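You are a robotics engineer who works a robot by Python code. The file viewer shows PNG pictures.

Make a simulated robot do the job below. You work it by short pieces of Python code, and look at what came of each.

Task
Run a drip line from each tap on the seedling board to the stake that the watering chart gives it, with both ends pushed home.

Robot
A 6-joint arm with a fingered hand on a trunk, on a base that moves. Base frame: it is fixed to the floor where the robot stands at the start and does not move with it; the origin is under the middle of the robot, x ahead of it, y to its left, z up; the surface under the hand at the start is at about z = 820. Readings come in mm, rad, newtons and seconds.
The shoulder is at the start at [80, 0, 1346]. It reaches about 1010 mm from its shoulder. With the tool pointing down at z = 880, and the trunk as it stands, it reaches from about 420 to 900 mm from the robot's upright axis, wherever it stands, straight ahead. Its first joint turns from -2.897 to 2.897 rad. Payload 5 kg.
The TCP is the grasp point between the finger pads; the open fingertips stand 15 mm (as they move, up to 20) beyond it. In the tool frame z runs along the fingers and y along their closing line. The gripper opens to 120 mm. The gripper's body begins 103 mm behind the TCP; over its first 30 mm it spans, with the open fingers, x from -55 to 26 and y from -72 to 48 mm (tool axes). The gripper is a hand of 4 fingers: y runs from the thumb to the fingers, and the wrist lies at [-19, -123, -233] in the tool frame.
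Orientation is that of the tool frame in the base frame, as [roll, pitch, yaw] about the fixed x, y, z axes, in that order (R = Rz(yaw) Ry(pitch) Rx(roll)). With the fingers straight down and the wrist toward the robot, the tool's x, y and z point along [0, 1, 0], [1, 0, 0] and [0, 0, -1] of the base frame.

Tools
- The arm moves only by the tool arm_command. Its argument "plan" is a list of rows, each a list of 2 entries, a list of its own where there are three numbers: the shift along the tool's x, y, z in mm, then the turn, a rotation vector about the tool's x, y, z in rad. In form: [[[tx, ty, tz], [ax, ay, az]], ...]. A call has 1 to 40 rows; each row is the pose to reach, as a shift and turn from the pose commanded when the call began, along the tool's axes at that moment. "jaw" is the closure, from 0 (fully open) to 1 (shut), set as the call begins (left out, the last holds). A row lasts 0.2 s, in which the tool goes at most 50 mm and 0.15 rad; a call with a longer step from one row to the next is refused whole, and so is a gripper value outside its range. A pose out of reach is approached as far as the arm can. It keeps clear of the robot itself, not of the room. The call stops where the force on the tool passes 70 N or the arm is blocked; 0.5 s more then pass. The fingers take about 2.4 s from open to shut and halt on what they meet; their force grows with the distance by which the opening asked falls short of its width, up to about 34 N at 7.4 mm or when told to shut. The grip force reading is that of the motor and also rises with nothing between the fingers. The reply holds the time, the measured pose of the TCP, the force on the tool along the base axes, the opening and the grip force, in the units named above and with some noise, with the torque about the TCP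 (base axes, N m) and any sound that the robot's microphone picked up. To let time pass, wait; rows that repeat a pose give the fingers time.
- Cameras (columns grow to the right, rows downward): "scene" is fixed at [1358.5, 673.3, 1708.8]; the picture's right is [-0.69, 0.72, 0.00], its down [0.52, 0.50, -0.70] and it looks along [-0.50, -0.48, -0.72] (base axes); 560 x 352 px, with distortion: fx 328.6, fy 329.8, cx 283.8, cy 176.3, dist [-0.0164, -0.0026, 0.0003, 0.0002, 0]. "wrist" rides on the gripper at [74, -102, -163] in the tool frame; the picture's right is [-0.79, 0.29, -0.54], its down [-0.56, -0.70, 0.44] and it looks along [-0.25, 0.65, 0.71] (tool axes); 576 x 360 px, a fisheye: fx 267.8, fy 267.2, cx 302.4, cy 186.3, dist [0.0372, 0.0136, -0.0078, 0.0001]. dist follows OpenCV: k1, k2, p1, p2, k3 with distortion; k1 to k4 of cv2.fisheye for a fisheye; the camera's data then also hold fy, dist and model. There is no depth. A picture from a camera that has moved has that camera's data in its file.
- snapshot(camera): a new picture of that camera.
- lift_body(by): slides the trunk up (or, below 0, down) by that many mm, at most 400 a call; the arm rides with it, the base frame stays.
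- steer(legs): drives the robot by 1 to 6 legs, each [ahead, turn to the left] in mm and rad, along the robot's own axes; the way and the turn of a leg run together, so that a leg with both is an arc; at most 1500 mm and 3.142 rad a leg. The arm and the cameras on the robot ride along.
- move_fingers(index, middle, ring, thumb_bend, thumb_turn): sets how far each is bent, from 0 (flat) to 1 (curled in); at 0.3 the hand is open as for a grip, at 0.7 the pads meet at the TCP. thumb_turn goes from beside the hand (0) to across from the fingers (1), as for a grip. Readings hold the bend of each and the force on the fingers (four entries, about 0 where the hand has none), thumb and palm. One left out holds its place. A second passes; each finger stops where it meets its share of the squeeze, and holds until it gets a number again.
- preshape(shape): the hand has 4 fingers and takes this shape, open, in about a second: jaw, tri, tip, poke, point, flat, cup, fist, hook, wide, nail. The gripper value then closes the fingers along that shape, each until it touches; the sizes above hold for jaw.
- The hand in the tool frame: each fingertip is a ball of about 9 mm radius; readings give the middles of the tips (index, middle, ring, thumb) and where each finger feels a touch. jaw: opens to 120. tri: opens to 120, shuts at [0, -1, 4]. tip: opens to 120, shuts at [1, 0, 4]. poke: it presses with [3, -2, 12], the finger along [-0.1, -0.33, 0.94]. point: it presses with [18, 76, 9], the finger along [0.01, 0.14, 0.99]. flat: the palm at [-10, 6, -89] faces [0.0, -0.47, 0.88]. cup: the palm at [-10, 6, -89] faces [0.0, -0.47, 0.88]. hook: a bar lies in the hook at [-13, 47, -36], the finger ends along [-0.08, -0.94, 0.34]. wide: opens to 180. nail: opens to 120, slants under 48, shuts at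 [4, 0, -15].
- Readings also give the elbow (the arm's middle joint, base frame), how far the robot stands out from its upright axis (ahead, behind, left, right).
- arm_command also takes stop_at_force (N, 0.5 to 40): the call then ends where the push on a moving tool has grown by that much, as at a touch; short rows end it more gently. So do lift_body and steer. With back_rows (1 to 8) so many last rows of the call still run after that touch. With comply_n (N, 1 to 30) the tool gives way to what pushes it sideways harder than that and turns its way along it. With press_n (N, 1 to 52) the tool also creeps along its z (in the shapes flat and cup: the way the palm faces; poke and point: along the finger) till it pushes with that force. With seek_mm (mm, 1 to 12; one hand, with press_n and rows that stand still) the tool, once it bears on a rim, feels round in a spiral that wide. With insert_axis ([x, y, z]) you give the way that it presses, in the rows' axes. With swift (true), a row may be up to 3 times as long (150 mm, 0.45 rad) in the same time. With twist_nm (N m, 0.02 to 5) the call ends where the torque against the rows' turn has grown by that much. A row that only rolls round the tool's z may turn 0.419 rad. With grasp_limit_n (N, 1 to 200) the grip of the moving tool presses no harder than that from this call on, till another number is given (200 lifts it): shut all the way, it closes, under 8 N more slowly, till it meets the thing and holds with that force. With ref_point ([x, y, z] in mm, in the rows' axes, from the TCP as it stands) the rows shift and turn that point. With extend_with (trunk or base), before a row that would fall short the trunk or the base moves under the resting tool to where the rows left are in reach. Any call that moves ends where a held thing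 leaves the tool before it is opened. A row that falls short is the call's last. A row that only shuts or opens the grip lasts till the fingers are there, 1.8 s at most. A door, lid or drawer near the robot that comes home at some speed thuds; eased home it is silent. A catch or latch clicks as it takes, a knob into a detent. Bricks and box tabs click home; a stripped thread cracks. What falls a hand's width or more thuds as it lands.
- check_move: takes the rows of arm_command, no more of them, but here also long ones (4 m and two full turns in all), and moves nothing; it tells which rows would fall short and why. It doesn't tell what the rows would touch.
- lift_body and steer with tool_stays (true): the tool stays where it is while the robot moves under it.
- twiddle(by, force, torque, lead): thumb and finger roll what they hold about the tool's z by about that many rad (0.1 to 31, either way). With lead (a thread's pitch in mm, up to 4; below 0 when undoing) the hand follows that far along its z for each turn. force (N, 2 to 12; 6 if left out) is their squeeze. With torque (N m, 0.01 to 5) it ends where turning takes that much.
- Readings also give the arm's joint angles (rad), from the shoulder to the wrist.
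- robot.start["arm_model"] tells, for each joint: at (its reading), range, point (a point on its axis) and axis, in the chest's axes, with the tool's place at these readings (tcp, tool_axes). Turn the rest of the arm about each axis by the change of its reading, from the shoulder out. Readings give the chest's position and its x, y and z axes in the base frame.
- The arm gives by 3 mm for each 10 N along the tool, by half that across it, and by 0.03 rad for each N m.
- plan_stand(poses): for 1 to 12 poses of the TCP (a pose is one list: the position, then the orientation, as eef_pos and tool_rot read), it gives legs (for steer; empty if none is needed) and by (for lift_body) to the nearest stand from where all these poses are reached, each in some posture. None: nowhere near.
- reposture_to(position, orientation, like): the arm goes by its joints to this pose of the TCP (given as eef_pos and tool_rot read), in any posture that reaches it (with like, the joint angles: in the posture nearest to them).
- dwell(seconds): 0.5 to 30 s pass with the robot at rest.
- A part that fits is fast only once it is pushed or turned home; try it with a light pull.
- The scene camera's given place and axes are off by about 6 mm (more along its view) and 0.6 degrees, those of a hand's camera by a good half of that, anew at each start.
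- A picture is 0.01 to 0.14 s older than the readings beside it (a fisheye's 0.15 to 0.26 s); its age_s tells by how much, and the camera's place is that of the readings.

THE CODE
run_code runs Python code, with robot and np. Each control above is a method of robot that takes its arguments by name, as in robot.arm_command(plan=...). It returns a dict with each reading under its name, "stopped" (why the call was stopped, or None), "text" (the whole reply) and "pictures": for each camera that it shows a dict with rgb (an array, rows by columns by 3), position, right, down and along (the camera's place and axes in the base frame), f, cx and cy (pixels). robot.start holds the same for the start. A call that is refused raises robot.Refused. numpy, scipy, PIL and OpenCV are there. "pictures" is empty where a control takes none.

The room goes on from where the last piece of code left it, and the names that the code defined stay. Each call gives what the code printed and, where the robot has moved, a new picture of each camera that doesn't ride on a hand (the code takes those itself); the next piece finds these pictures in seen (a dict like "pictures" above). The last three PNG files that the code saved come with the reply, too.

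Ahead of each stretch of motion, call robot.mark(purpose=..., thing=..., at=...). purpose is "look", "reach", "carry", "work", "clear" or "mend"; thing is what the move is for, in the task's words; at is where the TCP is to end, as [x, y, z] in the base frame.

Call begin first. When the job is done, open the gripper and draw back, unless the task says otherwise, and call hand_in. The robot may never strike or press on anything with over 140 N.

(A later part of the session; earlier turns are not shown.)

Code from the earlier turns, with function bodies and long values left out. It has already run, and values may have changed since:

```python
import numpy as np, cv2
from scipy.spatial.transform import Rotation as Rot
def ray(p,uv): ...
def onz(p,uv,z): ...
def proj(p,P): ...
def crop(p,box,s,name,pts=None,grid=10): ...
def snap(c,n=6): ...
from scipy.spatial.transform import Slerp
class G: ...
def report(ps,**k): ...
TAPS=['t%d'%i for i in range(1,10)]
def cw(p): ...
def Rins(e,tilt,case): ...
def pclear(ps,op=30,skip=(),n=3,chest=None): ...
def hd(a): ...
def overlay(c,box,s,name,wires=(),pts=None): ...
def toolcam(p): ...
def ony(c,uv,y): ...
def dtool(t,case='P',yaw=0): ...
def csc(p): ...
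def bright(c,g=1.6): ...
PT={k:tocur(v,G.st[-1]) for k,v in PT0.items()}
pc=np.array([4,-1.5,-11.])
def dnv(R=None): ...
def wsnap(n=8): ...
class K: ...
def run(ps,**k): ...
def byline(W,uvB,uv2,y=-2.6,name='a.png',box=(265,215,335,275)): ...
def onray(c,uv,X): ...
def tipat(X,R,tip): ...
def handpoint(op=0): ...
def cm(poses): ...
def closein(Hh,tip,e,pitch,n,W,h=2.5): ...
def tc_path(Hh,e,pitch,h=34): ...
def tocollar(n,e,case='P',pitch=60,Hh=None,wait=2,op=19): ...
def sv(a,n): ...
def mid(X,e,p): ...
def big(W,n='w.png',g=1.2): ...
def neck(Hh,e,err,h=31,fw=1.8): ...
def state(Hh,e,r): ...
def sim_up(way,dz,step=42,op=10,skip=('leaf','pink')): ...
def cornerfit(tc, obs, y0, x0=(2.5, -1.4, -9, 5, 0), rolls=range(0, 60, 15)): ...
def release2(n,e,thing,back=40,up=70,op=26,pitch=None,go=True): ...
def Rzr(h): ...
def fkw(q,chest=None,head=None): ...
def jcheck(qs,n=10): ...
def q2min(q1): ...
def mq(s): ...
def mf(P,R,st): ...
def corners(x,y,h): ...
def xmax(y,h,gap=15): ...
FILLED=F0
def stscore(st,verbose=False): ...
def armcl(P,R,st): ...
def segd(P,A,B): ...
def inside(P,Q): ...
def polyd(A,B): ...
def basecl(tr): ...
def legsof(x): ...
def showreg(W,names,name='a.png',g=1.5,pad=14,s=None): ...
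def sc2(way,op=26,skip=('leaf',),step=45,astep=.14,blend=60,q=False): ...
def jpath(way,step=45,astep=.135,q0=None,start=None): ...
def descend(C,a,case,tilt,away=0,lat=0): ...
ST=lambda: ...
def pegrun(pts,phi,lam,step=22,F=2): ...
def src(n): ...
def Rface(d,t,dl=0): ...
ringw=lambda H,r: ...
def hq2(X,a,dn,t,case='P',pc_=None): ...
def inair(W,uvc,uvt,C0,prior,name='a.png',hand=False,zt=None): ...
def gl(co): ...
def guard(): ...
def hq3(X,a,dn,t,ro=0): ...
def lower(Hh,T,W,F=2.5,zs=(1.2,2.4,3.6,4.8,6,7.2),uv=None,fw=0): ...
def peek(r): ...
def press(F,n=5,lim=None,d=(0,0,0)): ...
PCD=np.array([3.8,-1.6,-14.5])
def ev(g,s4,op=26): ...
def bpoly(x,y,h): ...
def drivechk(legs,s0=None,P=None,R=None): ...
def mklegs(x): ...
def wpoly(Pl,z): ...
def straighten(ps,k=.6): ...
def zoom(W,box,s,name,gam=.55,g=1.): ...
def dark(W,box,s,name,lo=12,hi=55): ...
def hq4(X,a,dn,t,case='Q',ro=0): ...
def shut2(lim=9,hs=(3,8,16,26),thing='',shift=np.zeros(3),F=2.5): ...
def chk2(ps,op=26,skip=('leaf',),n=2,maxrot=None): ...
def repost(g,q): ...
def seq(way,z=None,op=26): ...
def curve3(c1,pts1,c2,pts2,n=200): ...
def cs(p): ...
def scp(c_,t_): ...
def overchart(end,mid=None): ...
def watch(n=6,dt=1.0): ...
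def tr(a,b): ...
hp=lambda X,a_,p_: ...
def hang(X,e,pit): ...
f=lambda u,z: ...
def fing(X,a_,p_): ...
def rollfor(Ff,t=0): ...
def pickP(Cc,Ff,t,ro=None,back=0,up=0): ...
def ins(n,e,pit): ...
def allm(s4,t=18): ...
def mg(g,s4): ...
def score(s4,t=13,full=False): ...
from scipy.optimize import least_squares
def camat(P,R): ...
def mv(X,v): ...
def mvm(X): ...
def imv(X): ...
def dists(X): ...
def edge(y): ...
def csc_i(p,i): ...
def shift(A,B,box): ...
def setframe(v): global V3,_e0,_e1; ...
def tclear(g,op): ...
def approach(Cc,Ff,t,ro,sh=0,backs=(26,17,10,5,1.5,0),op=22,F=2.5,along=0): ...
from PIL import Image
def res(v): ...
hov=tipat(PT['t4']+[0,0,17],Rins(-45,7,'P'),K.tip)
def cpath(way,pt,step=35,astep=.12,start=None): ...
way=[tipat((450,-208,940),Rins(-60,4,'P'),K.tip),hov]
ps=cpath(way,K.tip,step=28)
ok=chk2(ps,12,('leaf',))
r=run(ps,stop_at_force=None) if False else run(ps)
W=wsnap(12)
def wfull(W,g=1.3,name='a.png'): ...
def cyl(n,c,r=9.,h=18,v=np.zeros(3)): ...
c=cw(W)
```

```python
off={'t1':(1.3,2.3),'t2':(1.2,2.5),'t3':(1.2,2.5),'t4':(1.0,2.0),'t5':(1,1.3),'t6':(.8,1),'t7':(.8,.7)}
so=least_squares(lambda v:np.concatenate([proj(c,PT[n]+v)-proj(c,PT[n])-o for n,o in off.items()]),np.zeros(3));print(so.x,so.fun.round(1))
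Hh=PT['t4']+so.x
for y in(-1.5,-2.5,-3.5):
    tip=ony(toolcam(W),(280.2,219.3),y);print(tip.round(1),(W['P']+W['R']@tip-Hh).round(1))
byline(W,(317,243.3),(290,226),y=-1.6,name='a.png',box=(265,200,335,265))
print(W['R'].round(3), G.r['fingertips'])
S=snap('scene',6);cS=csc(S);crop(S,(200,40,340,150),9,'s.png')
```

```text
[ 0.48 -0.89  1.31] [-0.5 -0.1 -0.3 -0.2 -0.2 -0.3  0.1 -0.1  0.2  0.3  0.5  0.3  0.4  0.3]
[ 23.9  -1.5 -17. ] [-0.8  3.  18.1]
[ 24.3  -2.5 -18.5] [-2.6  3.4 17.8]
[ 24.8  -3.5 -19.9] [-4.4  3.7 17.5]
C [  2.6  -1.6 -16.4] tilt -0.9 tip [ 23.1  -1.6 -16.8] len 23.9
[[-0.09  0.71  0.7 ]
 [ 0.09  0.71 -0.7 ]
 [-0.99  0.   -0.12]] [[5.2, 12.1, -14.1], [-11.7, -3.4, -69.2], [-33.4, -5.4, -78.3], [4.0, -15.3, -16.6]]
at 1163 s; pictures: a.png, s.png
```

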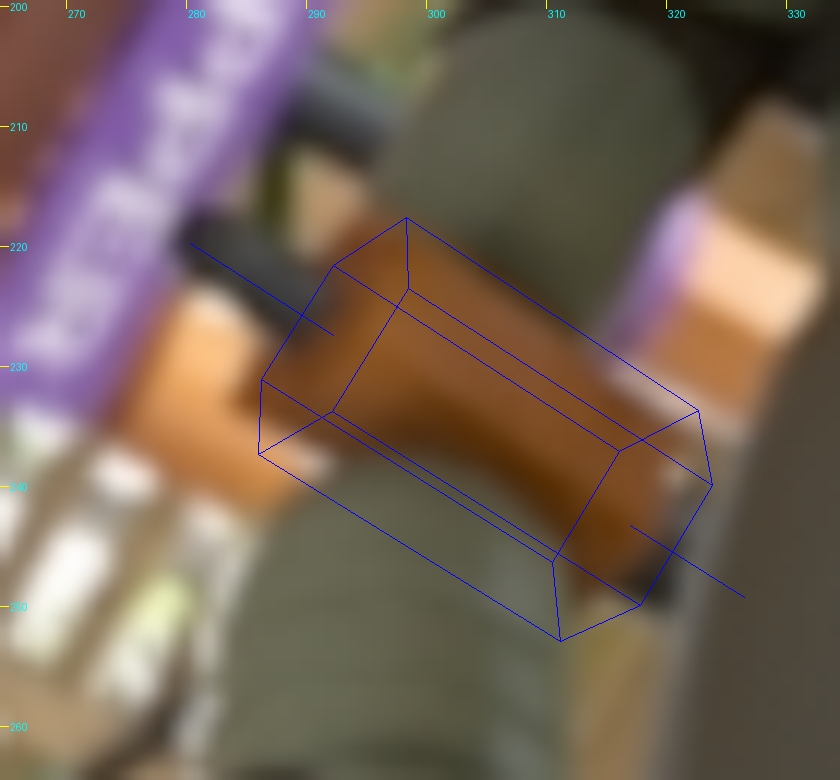

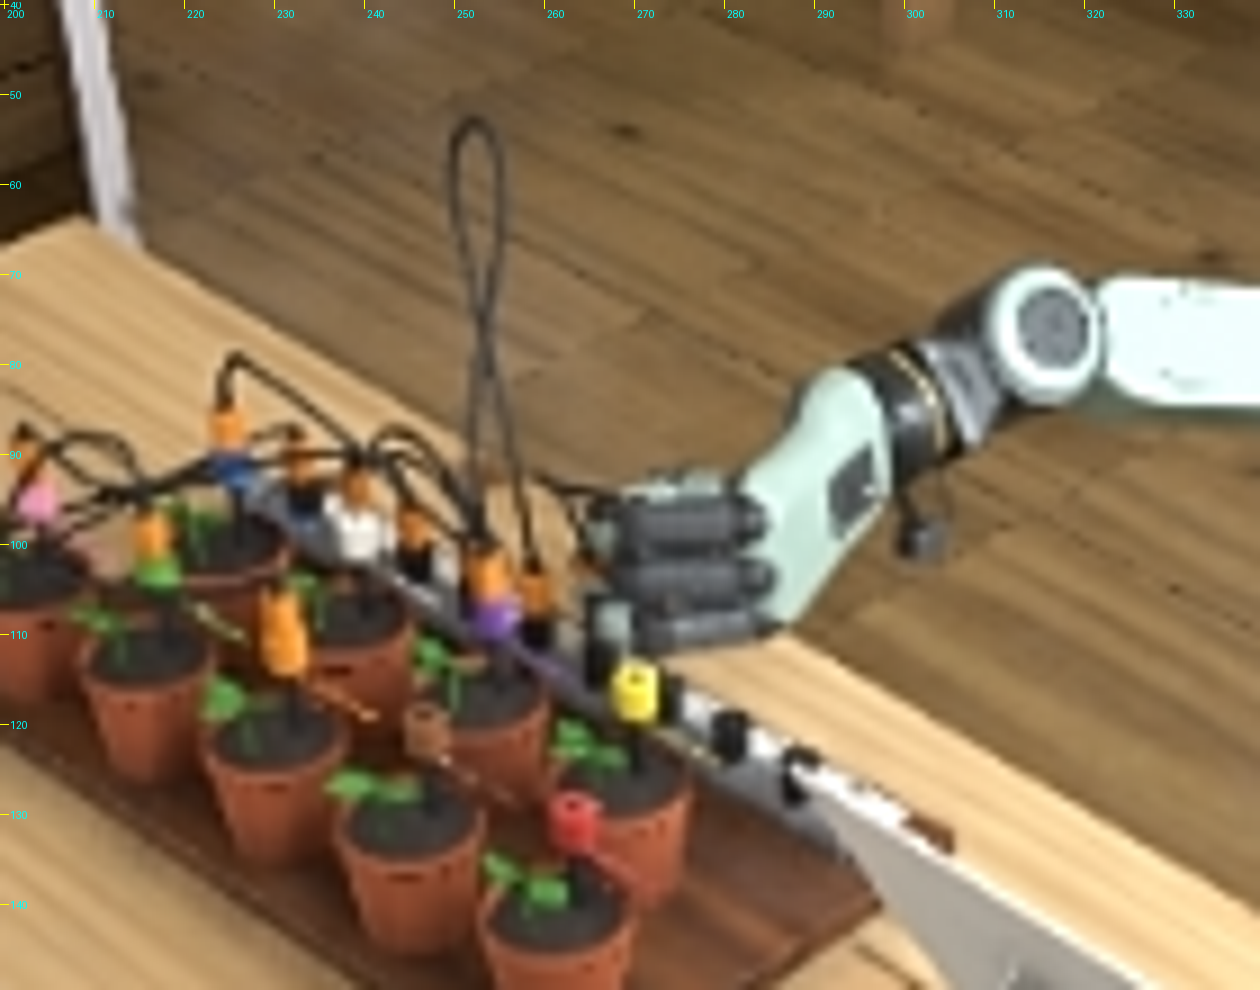

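```python
def Rz_(a): return Rot.from_euler('z',a,degrees=True).as_matrix()
def closein2(Hh,tip,Rf,n,W,h=2.5,box=(240,195,330,265)):
    off=G.cP-W['P'];sl=Slerp([0,1],Rot.from_matrix([G.cR,Rf]));X0=G.cP+G.cR@tip;X1=Hh+[0,0,h]+off
    N=2 if Rot.from_matrix(G.cR.T@Rf).magnitude()<.13 else 3;ps=[]
    for k in range(1,N+1):
        u=min(1,k/(N-1));X=X0+(X1-X0)*[u,u,k/N];ps.append(tipat(X,sl(u).as_matrix(),tip))
    ps.append(ps[-1]);assert report(ps);pclear(ps,10,('leaf',n))
    robot.mark(purpose='work',thing="plug into "+('tap '+n[1] if n in TAPS else 'the %s stake'%n),at=(ps[-1][0]-[0,0,12]).round().tolist())
    r=run(ps);W=wsnap(12);K.W=W;crop(bright(W,1.7),box,11,'w.png');print('pred hole',proj(cw(W),Hh).round(1));return W
tip=ony(toolcam(W),(280.2,219.3),-2.6);K.tip=tip
W=closein2(Hh,tip,Rins(-45,3,'P')@Rz_(3),'t4',W)
```

```text
rows 3 margin 0.43 maxdq 0.33 elbow zmin 919 qend [ 0.02  0.12  0.    1.6   1.1  -0.34 -2.57]
  clear [(11.0, 'labels', 'hand', 1), (12.3, 't5', 'hand', 1), (12.9, 't3', 'hand', 1)]
t 1163.7 P [538.9, -234.8, 907.6] F [0.2, -0.7, 0.0] w 8.5 ff 8.4 8.3 ['touch: [[4.6, 6.0, -15.1], -, -, [3.0, -8.5, -17.2]]'] 
pred hole [277.7 217.1]
at 1164 s; pictures: scene, w.png
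```

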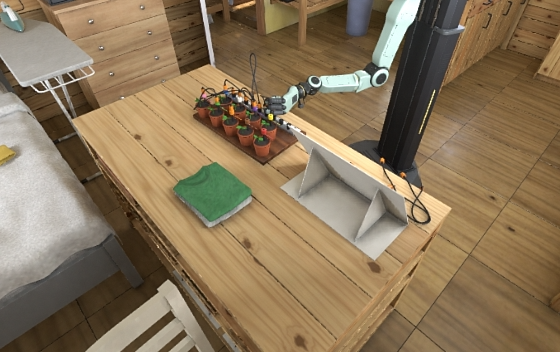

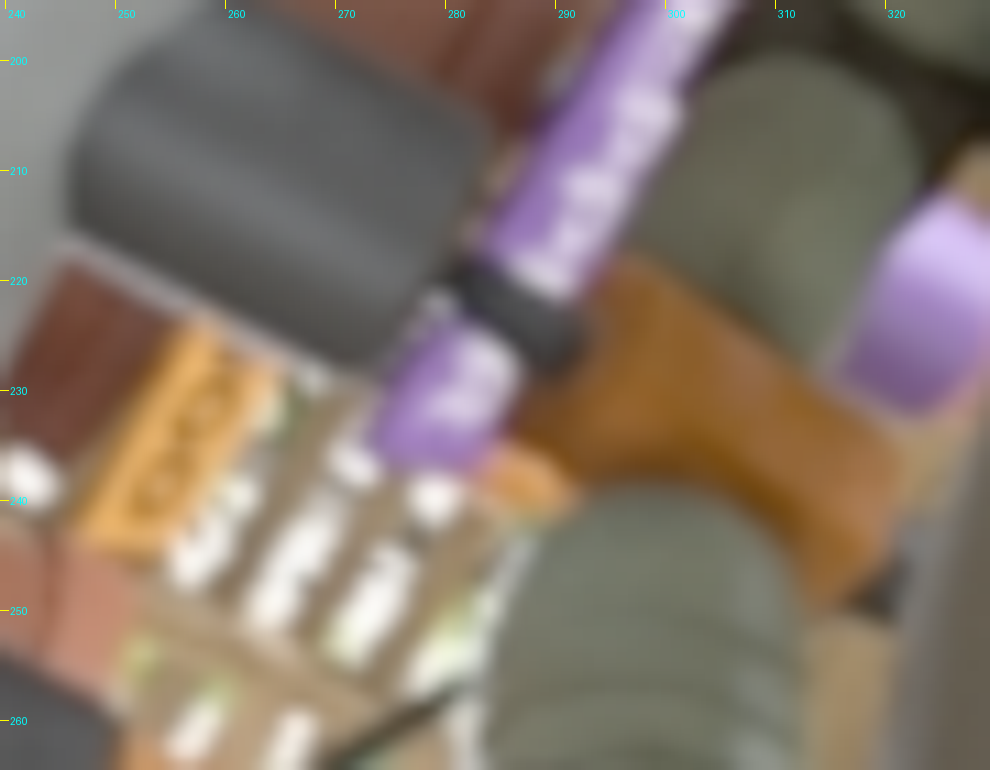

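```python
c=cw(W);H2_=onray(c,(278.1,218.0),Hh);tip=ony(toolcam(W),(280.8,220.2),-2.6);T=W['P']+W['R']@tip;print((H2_-Hh).round(1),(T-H2_).round(1))
W=lower(H2_,T,W)
```

```text
[-0.2 -0.4  0.5] [-0.3 -0.4  2.3]
lat 0.4 fwd 0.2
t 1168.8 P [540.5, -234.6, 905.5] F [0.3, -0.4, 0.9] w 9.1 ff 8.6 8.8 ['touch: [[4.6, 6.0, -15.7], -, -, [2.7, -8.6, -17.0]]'] stopped in row 5: the force on the tool changed by as much as was aske
depth 0.7 [[4.6, 6.0, -15.7], None, None, [2.7, -8.6, -17.0]]
at 1169 s; pictures: scene, w.png
```

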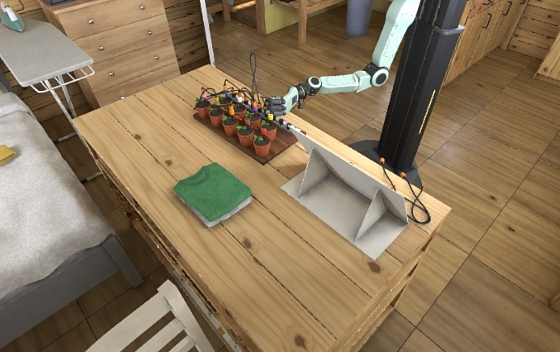

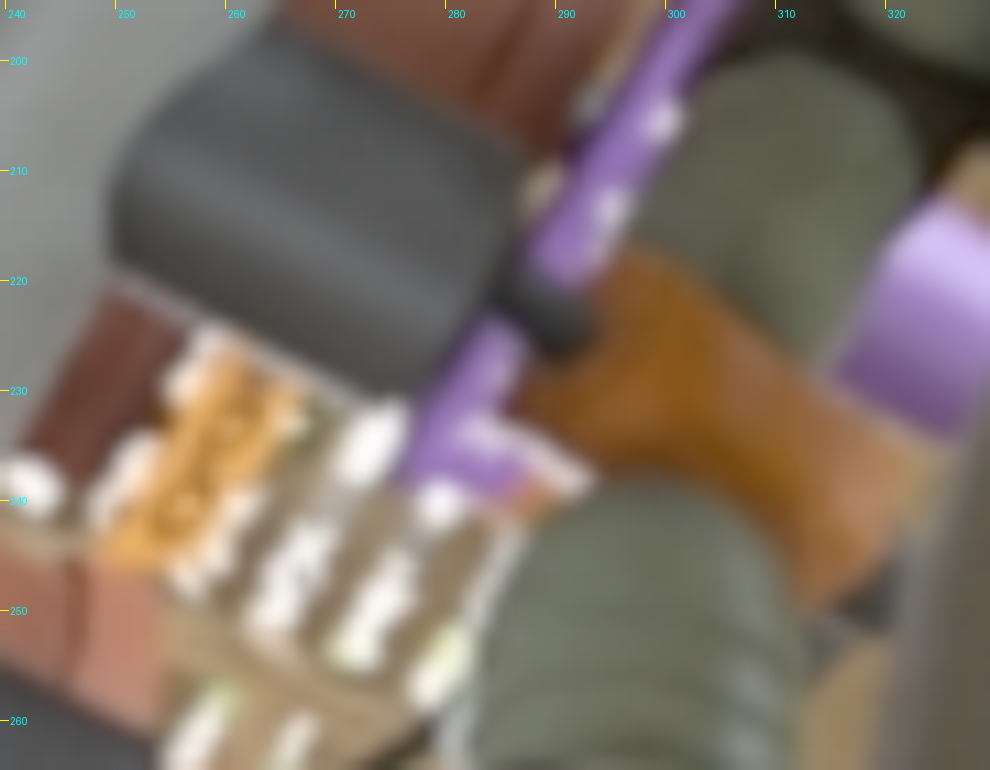

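```python
c=cw(W);H3=onray(c,(281.4,219.8),Hh)
for y in (-2.6,-4): 
    t_=ony(toolcam(W),(282.6,219.0),y);T=W['P']+W['R']@t_;print(t_.round(1),(T-H3).round(1),'lat %.1f fwd %.1f'%((H3-T)@K.lat,(H3-T)@K.v))
d=K.v*2.3+K.lat*((H3-T)@K.lat)
P=G.cP.copy();R=G.cR.copy()
r=run([(P+[0,0,1.8],R),(P+d+[0,0,1.8],R)]+[(P+d-[0,0,z],R) for z in(0,1.2,2.4,3.6,4.8)],stop_at_force=2.2);W=peek(r)
```

```text
[ 23.5  -2.6 -20.4] [-1.7  1.2 -0. ] lat -0.8 fwd 1.9
[ 24.2  -4.  -22.5] [-4.1  1.7 -0.6] lat -0.8 fwd 4.4
t 1171.2 P [540.3, -234.7, 904.0] F [-0.2, -1.0, 1.3] w 9.0 ff 8.0 8.9 ['touch: [[4.8, 5.0, -16.8], -, -, [4.3, -8.2, -17.4]]'] stopped in row 6: the force on the tool changed by as much as was aske
depth 1.0 [[4.8, 5.0, -16.8], None, None, [4.3, -8.2, -17.4]]
at 1171 s; pictures: scene, w.png
```

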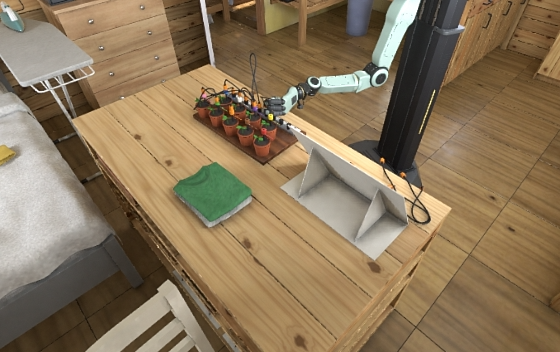

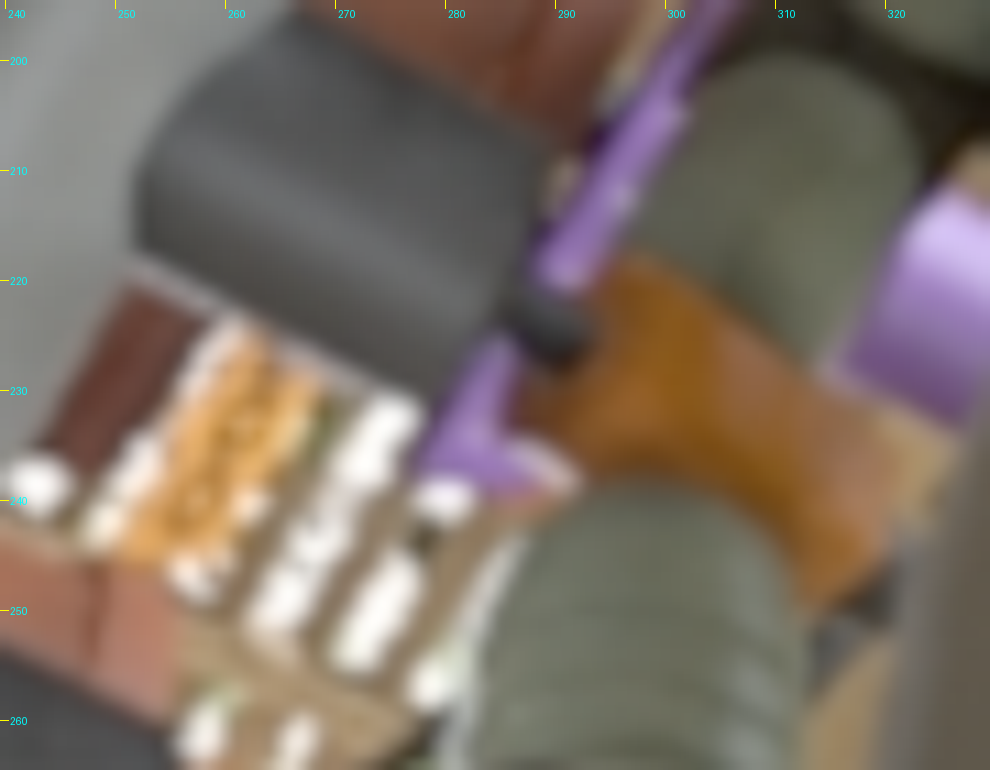

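```python
W=press(4,n=5)
print(G.r['ft_force'],G.r['text'][-400:])
```

```text
t 1172.5 P [543.0, -236.2, 902.3] F [-0.1, -2.0, 4.3] w 9.0 ff 7.8 8.7 ['mean force: [0.24, -1.3, 2.78]', 'touch: [[5.5, 4.6, -15.8], -, -, [2.8, -8.4, -16.5]]'] 
depth 3.0 [[5.5, 4.6, -15.8], None, None, [2.8, -8.4, -16.5]]
[-0.1, -2.0, 4.3] nt angles: [0.023, 0.126, 0.0, 1.58, 1.147, -0.335, -2.621]
elbow: [-17.6, -13.1, 921.9]
joints allow a turn about the tool's z of: [0.0, -3.142]
trunk travel left (down, up): [-598.0, 242.0]
robot x, y, heading: [-173.8, 57.1, -0.418]
stands out: [780.0, 296.0, 338.0, 338.0]
chest position: [-173.8, 55.6, 1319.3]
chest axes: [[0.9139, -0.406, 0.0003], [0.406, 0.9139, 0.0002], [-0.0004, 0.0, 1.0]]
at 1172 s; pictures: scene, w.png
```

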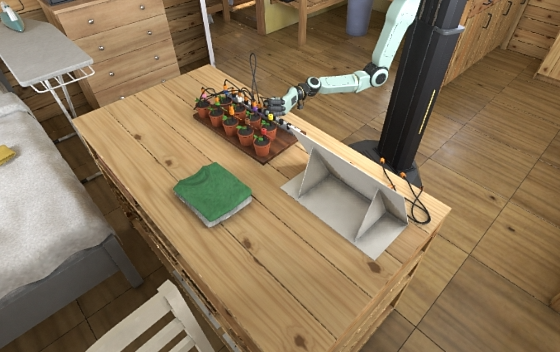

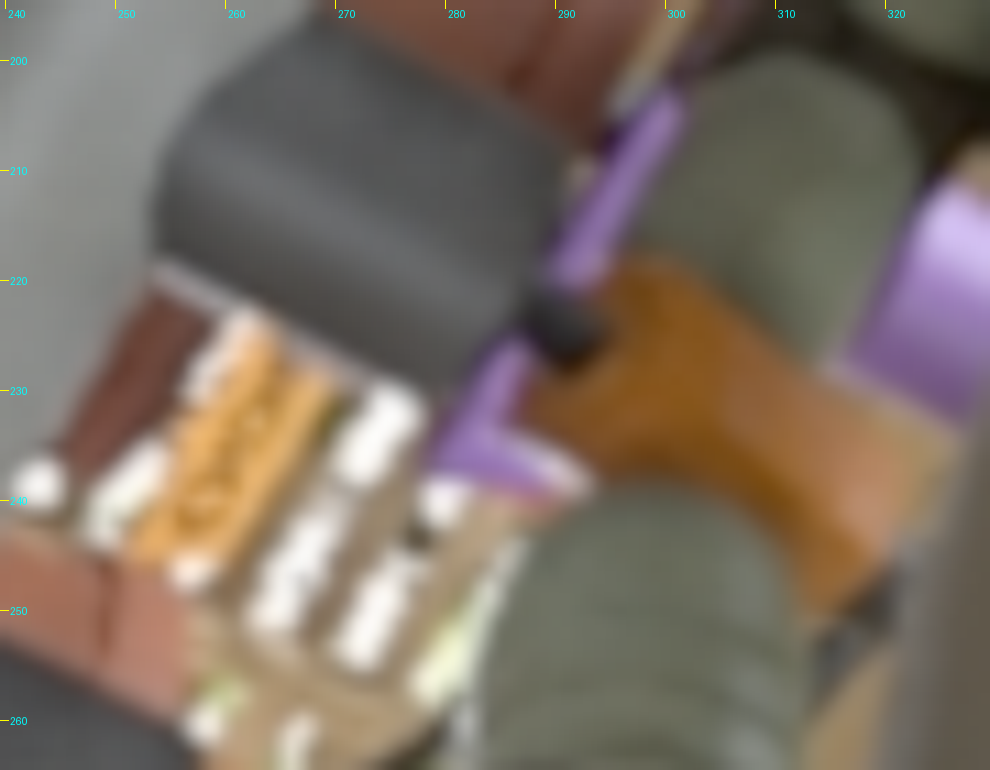

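```python
W=press(4,n=7,d=(-3.4,2.5,0))
```

```text
t 1174.0 P [538.6, -234.3, 903.3] F [1.0, -1.0, 3.9] w 8.5 ff 7.8 7.5 ['mean force: [1.97, -2.07, 4.02]', 'touch: [[5.2, 5.9, -15.1], -, -, [3.0, -8.2, -16.0]]'] 
depth 2.5 [[5.2, 5.9, -15.1], None, None, [3.0, -8.2, -16.0]]
at 1174 s; pictures: scene, w.png
```

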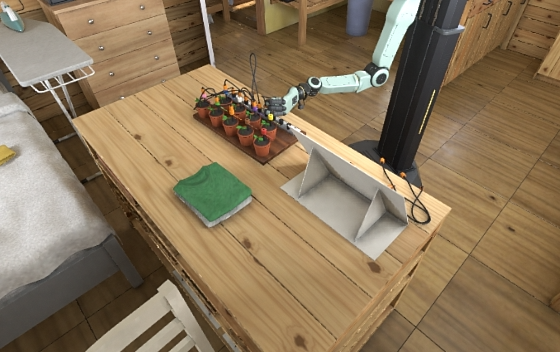

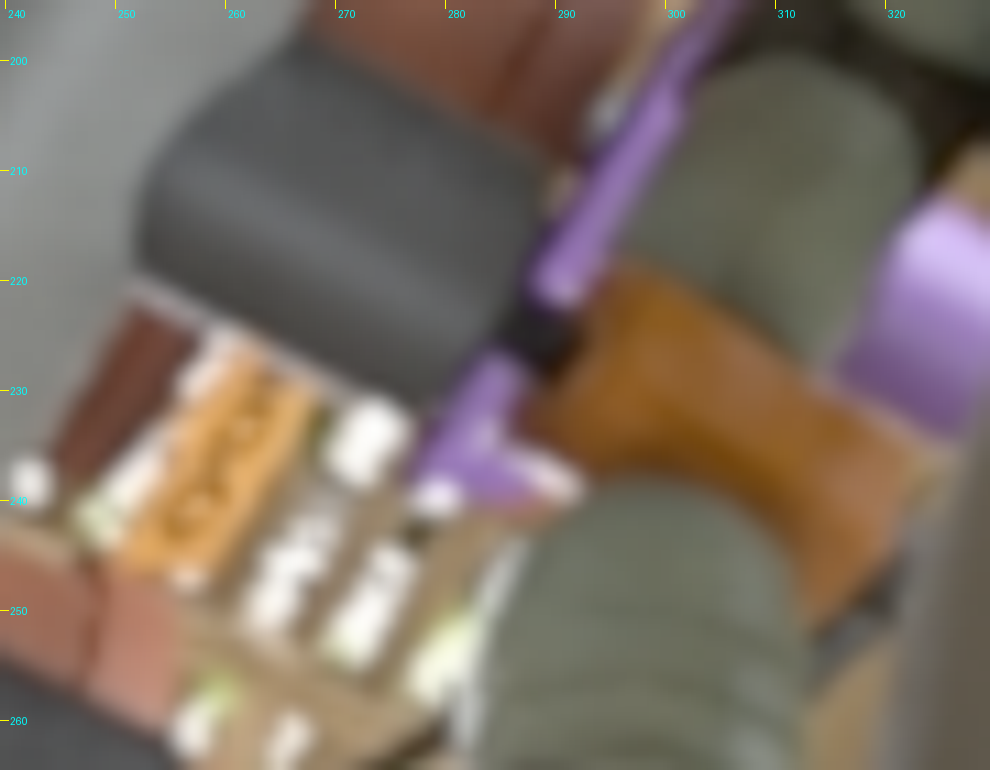

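```python
W=press(7.5,n=5,lim=12)
```

```text
t 1175.4 P [538.9, -233.2, 900.9] F [1.5, -0.9, 6.7] w 6.8 ff 10.0 9.0 ['mean force: [2.29, -1.53, 5.46]', 'touch: [[4.7, 6.2, -14.8], -, -, [2.1, -6.6, -15.8]]'] 
depth 5.0 [[4.7, 6.2, -14.8], None, None, [2.1, -6.6, -15.8]]
at 1175 s; pictures: scene, w.png
```

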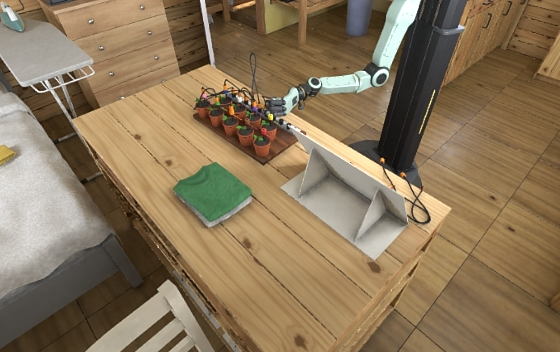

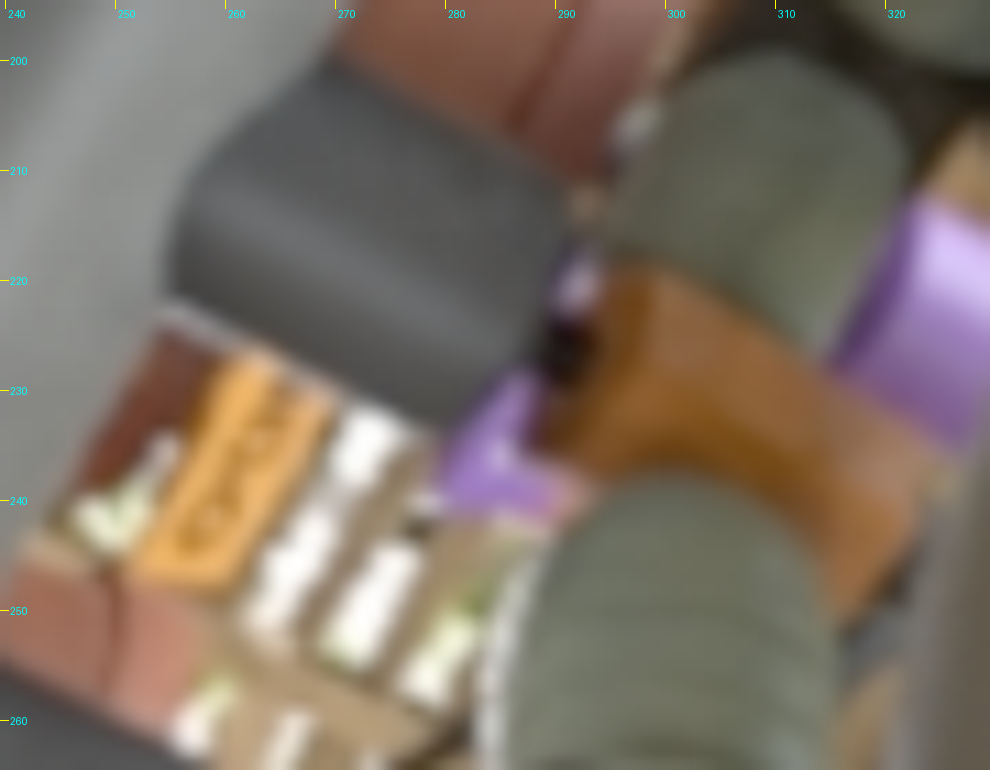

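```python
def press2(F,n=5,lim=None,d=(0,0,0),roll=0):
    P=G.cP.copy();R=G.cR.copy();k=dict(jaw=1.0,grasp_limit_n=lim) if lim else {};c0=P+R@K.Ch;ps=[]
    for i in range(n):
        u=min(1,(i+1)/max(1,n-3));Ri=R@Rz_(roll*u);ps.append((c0+np.array(d)*u-Ri@K.Ch,Ri))
    r=run(ps,press_n=F,insert_axis=dnv(),**k);return peek(r)
W=press2(13,n=5,lim=16,d=(.7,-.5,0),roll=3)
```

```text
t 1176.6 P [539.4, -233.5, 898.5] F [1.7, -1.5, 13.3] w 6.5 ff 14.3 14.0 ['mean force: [0.74, -0.89, 12.13]', 'touch: [[4.9, 5.8, -15.3], -, -, [2.0, -7.2, -15.8]]'] 
depth 6.6 [[4.9, 5.8, -15.3], None, None, [2.0, -7.2, -15.8]]
at 1177 s; pictures: scene, w.png
```

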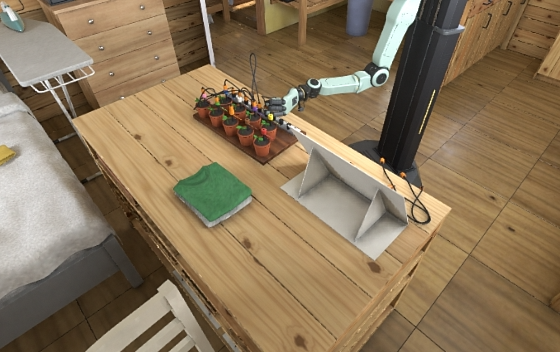

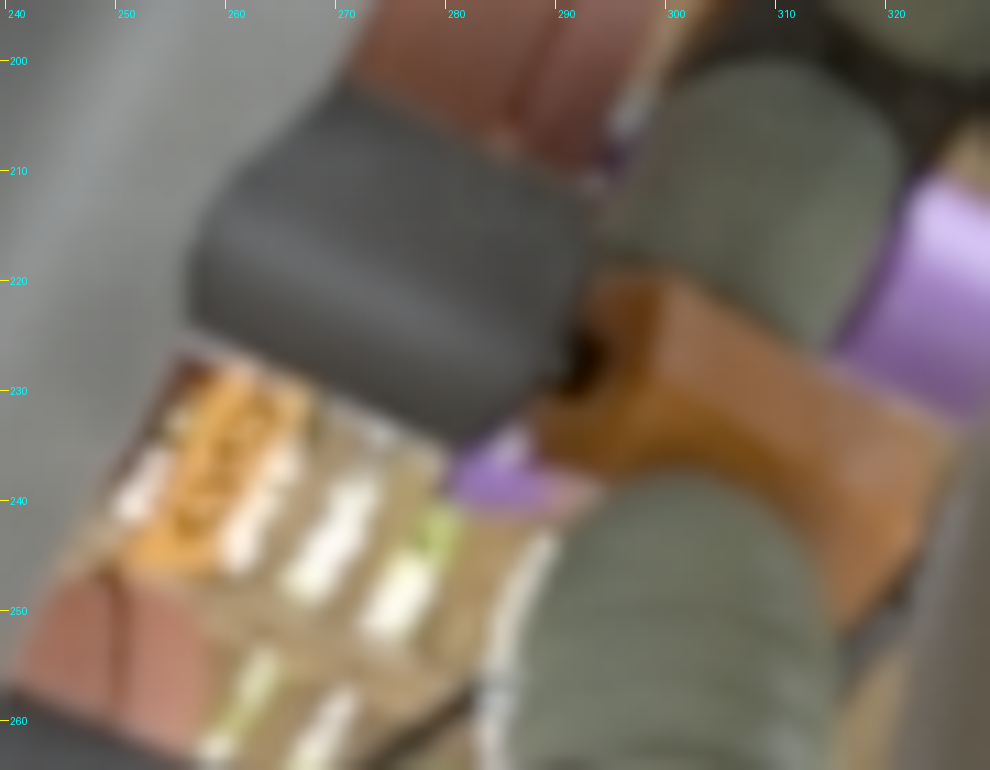

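```python
W=press2(19,n=6,lim=20,d=(-1.6,.2,0),roll=1.5)
print([l for l in G.r['text'].split('\n') if 'sound' in l or 'snap' in l or 'click' in l])
```

```text
t 1178.2 P [538.0, -233.2, 889.7] F [-1.0, -1.0, 14.8] w 6.0 ff 20.0 20.0 ['mean force: [0.92, -1.23, 11.95]', 'touch: [[4.4, 6.5, -15.1], -, -, [1.5, -6.2, -17.5]]', 'heard: snap'] 
depth 16.4 [[4.4, 6.5, -15.1], None, None, [1.5, -6.2, -17.5]]
['heard: snap']
at 1179 s; pictures: scene, w.png
```

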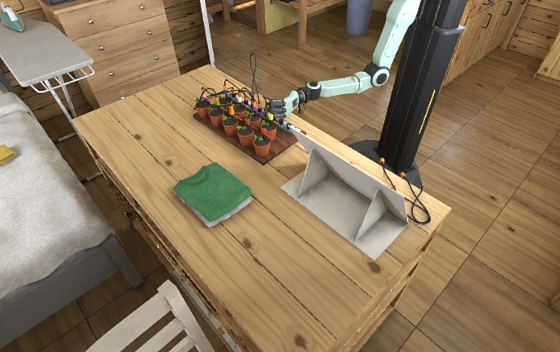

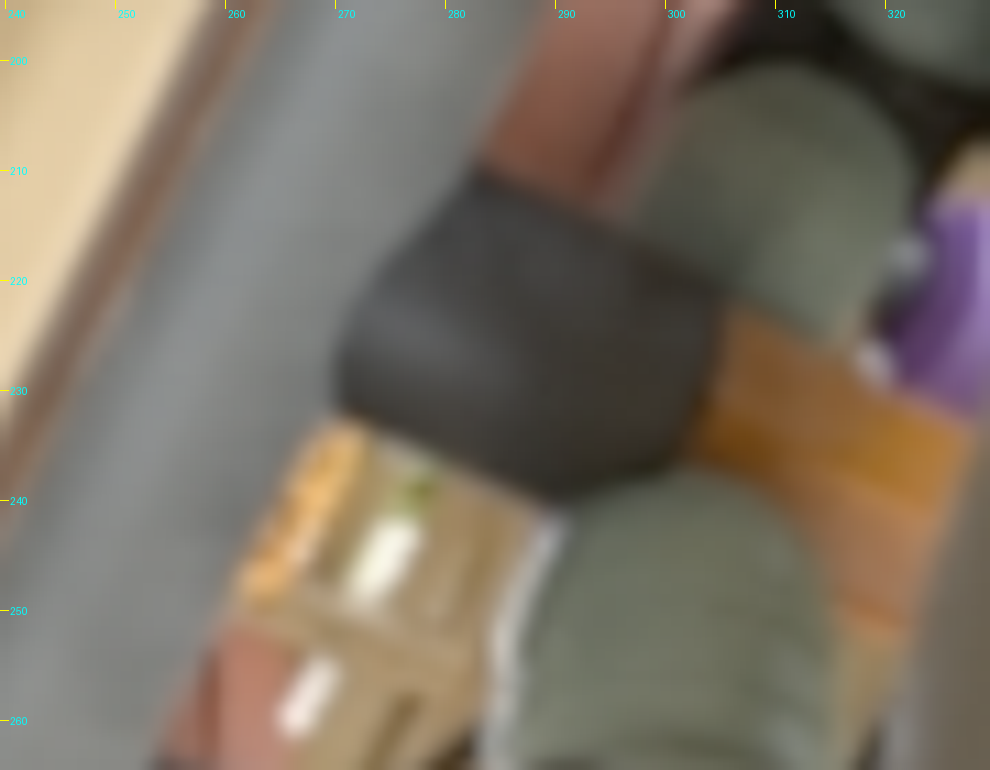

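```python
def relpath(e,back=45,up=45,pitch=None,z0=(0,3,6)):
    R=G.cR;P=G.P.copy();b=-hd(e);c0=P+R@pc;sl=Slerp([0,1],Rot.from_matrix([R,R if pitch is None else Rins(e,pitch,'P')]))
    ps=[(P+[0,0,z],R) for z in z0];zz=z0[-1]
    for u,z,t in((.15,zz+4,0),(.5,zz+12,.4),(1,up,1)):
        Rr=sl(t).as_matrix();ps.append((c0+b*back*u+[0,0,z]-Rr@pc,Rr))
    return ps
FILLED.add('t4')
ps=relpath(-45,45,32,12)
lk=hang((345,-235,915),-42,24)
ps2=cpath([hang((430,-175,930),-45,18),lk],PCD,step=38,start=ps[-1])
ps=ps+ps2[0:]+[lk]
ok=chk2(ps,26,('leaf','t4'));print([(p[0]+p[1]@PCD).round().tolist() for p in ps])
S=snap('scene',6);cS=csc(S);crop(S,(225,70,305,130),14,'s.png')
```

```text
turn 0.43 net 0.40 way 236 q7 -2.94..-1.83
rows 14 marg 0.06 maxdq 0.49 [(2.6, 'labels', 'hand', 0), (4.0, 't3', 'hand', 0)] ok
[[527.0, -225.0, 885.0], [527.0, -225.0, 888.0], [527.0, -225.0, 891.0], [522.0, -220.0, 895.0], [511.0, -209.0, 904.0], [495.0, -193.0, 918.0], [479.0, -186.0, 922.0], [449.0, -177.0, 928.0], [421.0, -176.0, 930.0], [394.0, -189.0, 928.0], [369.0, -210.0, 922.0], [352.0, -227.0, 917.0], [345.0, -235.0, 915.0], [345.0, -235.0, 915.0]]
at 1179 s; pictures: scene, s.png
```

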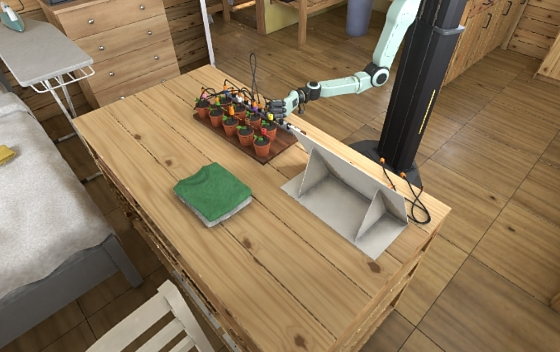

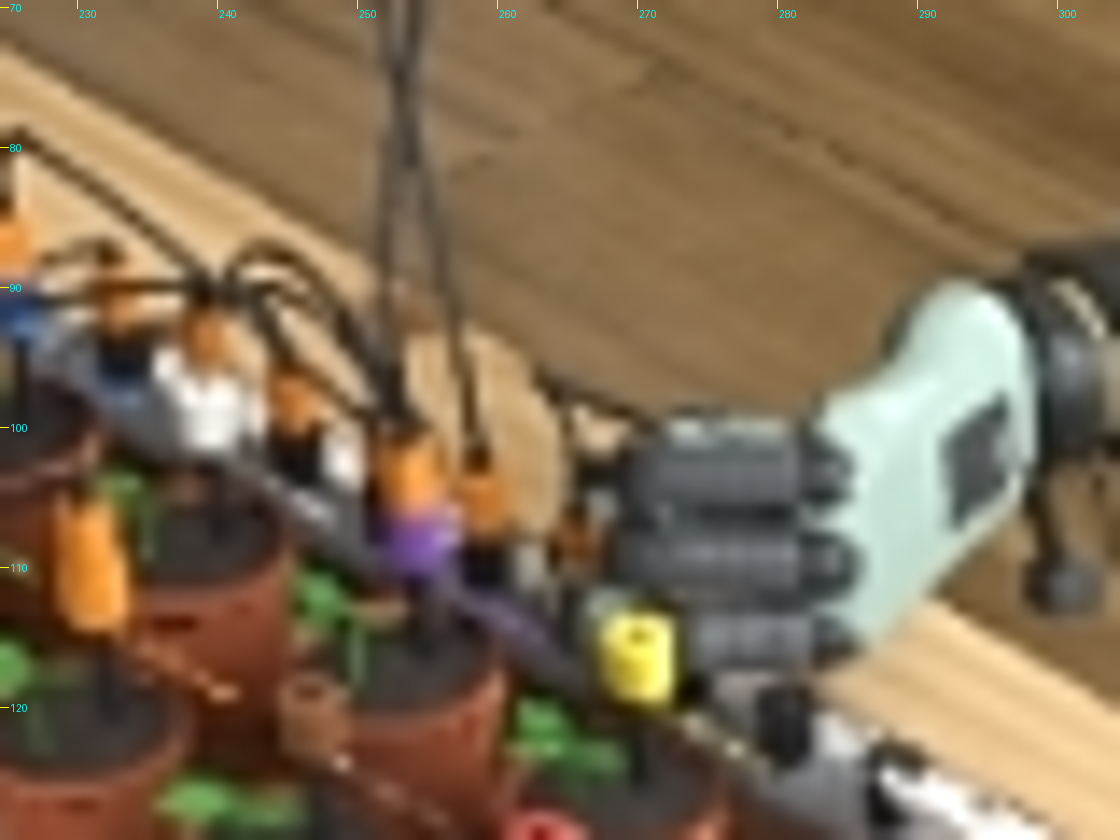

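```python
ps=relpath(-45,45,32,15)
e1=hang((425,-170,935),-48,24)
ps=ps+cpath([e1],PCD,step=45,start=ps[-1])[1:]+[e1]
assert chk2(ps,26,('leaf','t4'))
robot.mark(purpose='clear',thing='plug in tap 4',at=e1[0].round().tolist())
r=run(ps,jaw=1-26/120)
W=wsnap(8);K.W=W;wfull(W);S=snap('scene',6);cS=csc(S);crop(S,(225,50,325,130),12,'s.png')
```

```text
turn 0.42 net 0.39 way 136 q7 -2.94..-1.61
rows 10 marg 0.06 maxdq 0.55 [(2.6, 'labels', 'hand', 0), (4.0, 't3', 'hand', 0)] ok
Traceback (most recent call last):
  File "code690", line 6, in <module>
    r=run(ps,jaw=1-26/120)
  File "code128", line 4, in run
    c=ps[i:i+40];r=robot.arm_command(plan=rows(c),**k);upd(r)
                   ~~~~~~~~~~~~~~~~~^^^^^^^^^^^^^^^^^^
Refused: row 6 steps farther than a row can; nothing moved
at 1179 s; pictures: scene
```

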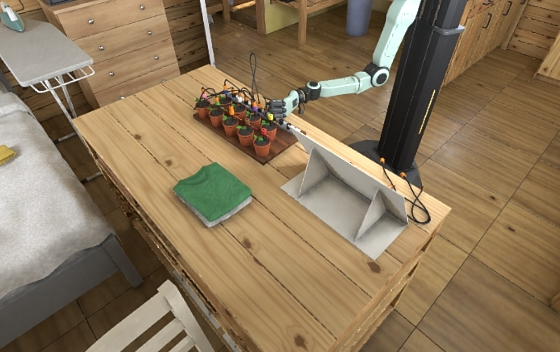

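```python
def dens(ps,step=47,astep=.14):
    out=[];a=(G.cP,G.cR)
    for b in ps:
        n=max(1,int(np.ceil(max(np.linalg.norm(a[0]-b[0])/step,Rot.from_matrix(a[1].T@b[1]).magnitude()/astep))))
        sl=Slerp([0,1],Rot.from_matrix([a[1],b[1]]))
        out+=[(a[0]+(b[0]-a[0])*k/n,sl(k/n).as_matrix()) for k in range(1,n+1)];a=b
    return out
ps=dens(ps);assert chk2(ps,26,('leaf','t4'))
r=run(ps,jaw=1-26/120)
W=wsnap(8);K.W=W;wfull(W);S=snap('scene',6);cS=csc(S);crop(S,(225,50,325,130),12,'s.png')
```

```text
turn 0.42 net 0.39 way 136 q7 -2.94..-1.61
rows 11 marg 0.06 maxdq 0.55 [(2.6, 'labels', 'hand', 0), (4.0, 't3', 'hand', 0)] ok
t 1181.6 P [431.6, -179.0, 931.2] F [0.2, -0.6, 0.2] w 26.3 ff 0.0 0.0 []
at 1182 s; pictures: scene, a.png, s.png
```

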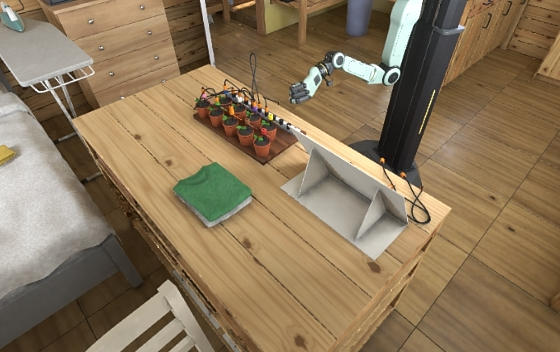

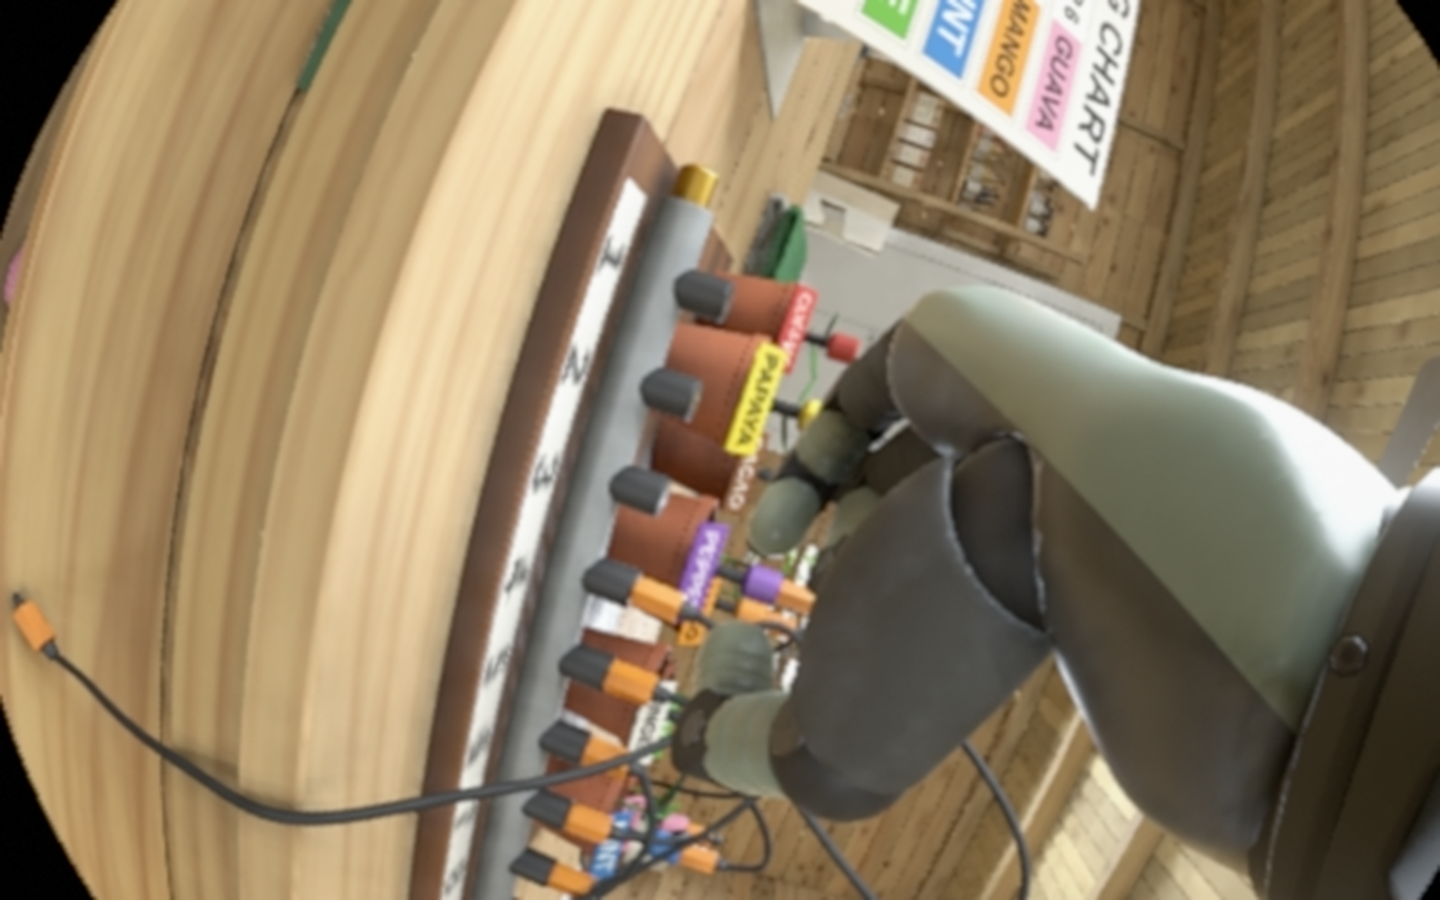

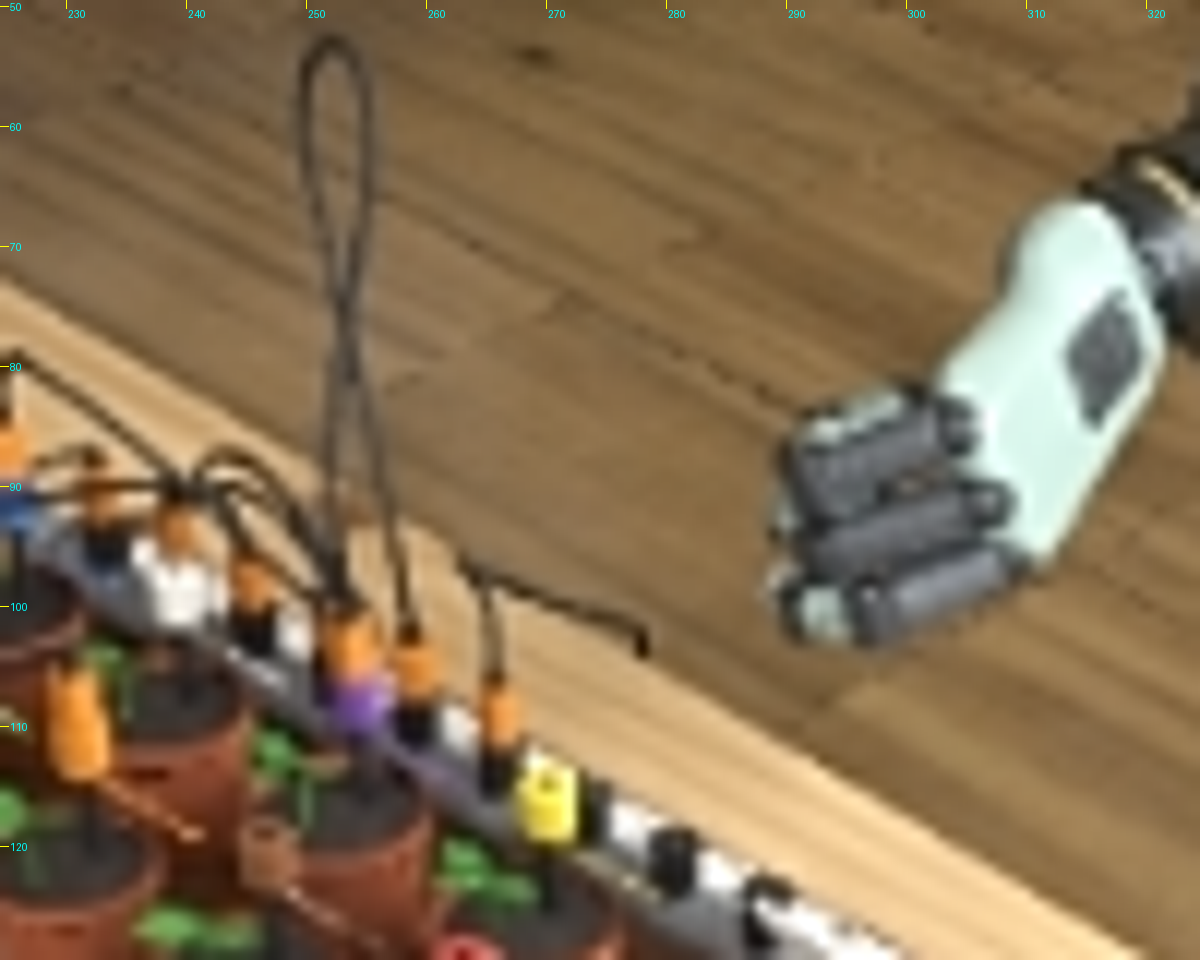

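```python
c=cw(W);print(c['position'])
crop(bright(W,1.2),(0,225,60,290),14,'w.png')
for uv in [(13.4,248.8),(40,280),(66,299),(100,323),(125,327),(200,315),(265,297)]:
    d=ray(c,uv);o=np.array(c['position']);print(uv,d.round(2),[(o+d*(x-o[0])/d[0]).round().tolist() for x in(365,380,395)])
# outline of the front face
for uv in [(122,330),(125,250),(96,330),(66,300),(68,240)]:
    d=ray(c,uv);print(uv,onz(c,uv,820.5).round(),(o+d*(388-o[0])/d[0]).round())
```

```text
[ 242.65 -113.94  935.15]
(13.4, 248.8) [ 0.38 -0.5  -0.77] [[365.0, -274.0, 689.0], [380.0, -294.0, 659.0], [395.0, -314.0, 629.0]]
(40, 280) [ 0.43 -0.58 -0.69] [[365.0, -281.0, 739.0], [380.0, -301.0, 715.0], [395.0, -322.0, 690.0]]
(66, 299) [ 0.47 -0.63 -0.61] [[365.0, -277.0, 777.0], [380.0, -297.0, 758.0], [395.0, -317.0, 738.0]]
(100, 323) [ 0.52 -0.69 -0.5 ] [[365.0, -276.0, 817.0], [380.0, -295.0, 803.0], [395.0, -315.0, 788.0]]
(125, 327) [ 0.57 -0.7  -0.44] [[365.0, -263.0, 842.0], [380.0, -281.0, 830.0], [395.0, -299.0, 819.0]]
(200, 315) [ 0.73 -0.63 -0.24] [[365.0, -219.0, 895.0], [380.0, -232.0, 890.0], [395.0, -245.0, 885.0]]
(265, 297) [ 0.85 -0.53 -0.06] [[365.0, -191.0, 927.0], [380.0, -200.0, 926.0], [395.0, -209.0, 925.0]]
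(122, 330) [ 389. -297.  820.] [ 388. -297.  821.]
(125, 250) [ 386. -217.  820.] [ 388. -218.  819.]
(96, 330) [ 357. -275.  820.] [ 388. -319.  789.]
(66, 300) [ 331. -233.  820.] [ 388. -309.  747.]
(68, 240) [ 334. -193.  820.] [ 388. -241.  752.]
at 1182 s; pictures: w.png
```

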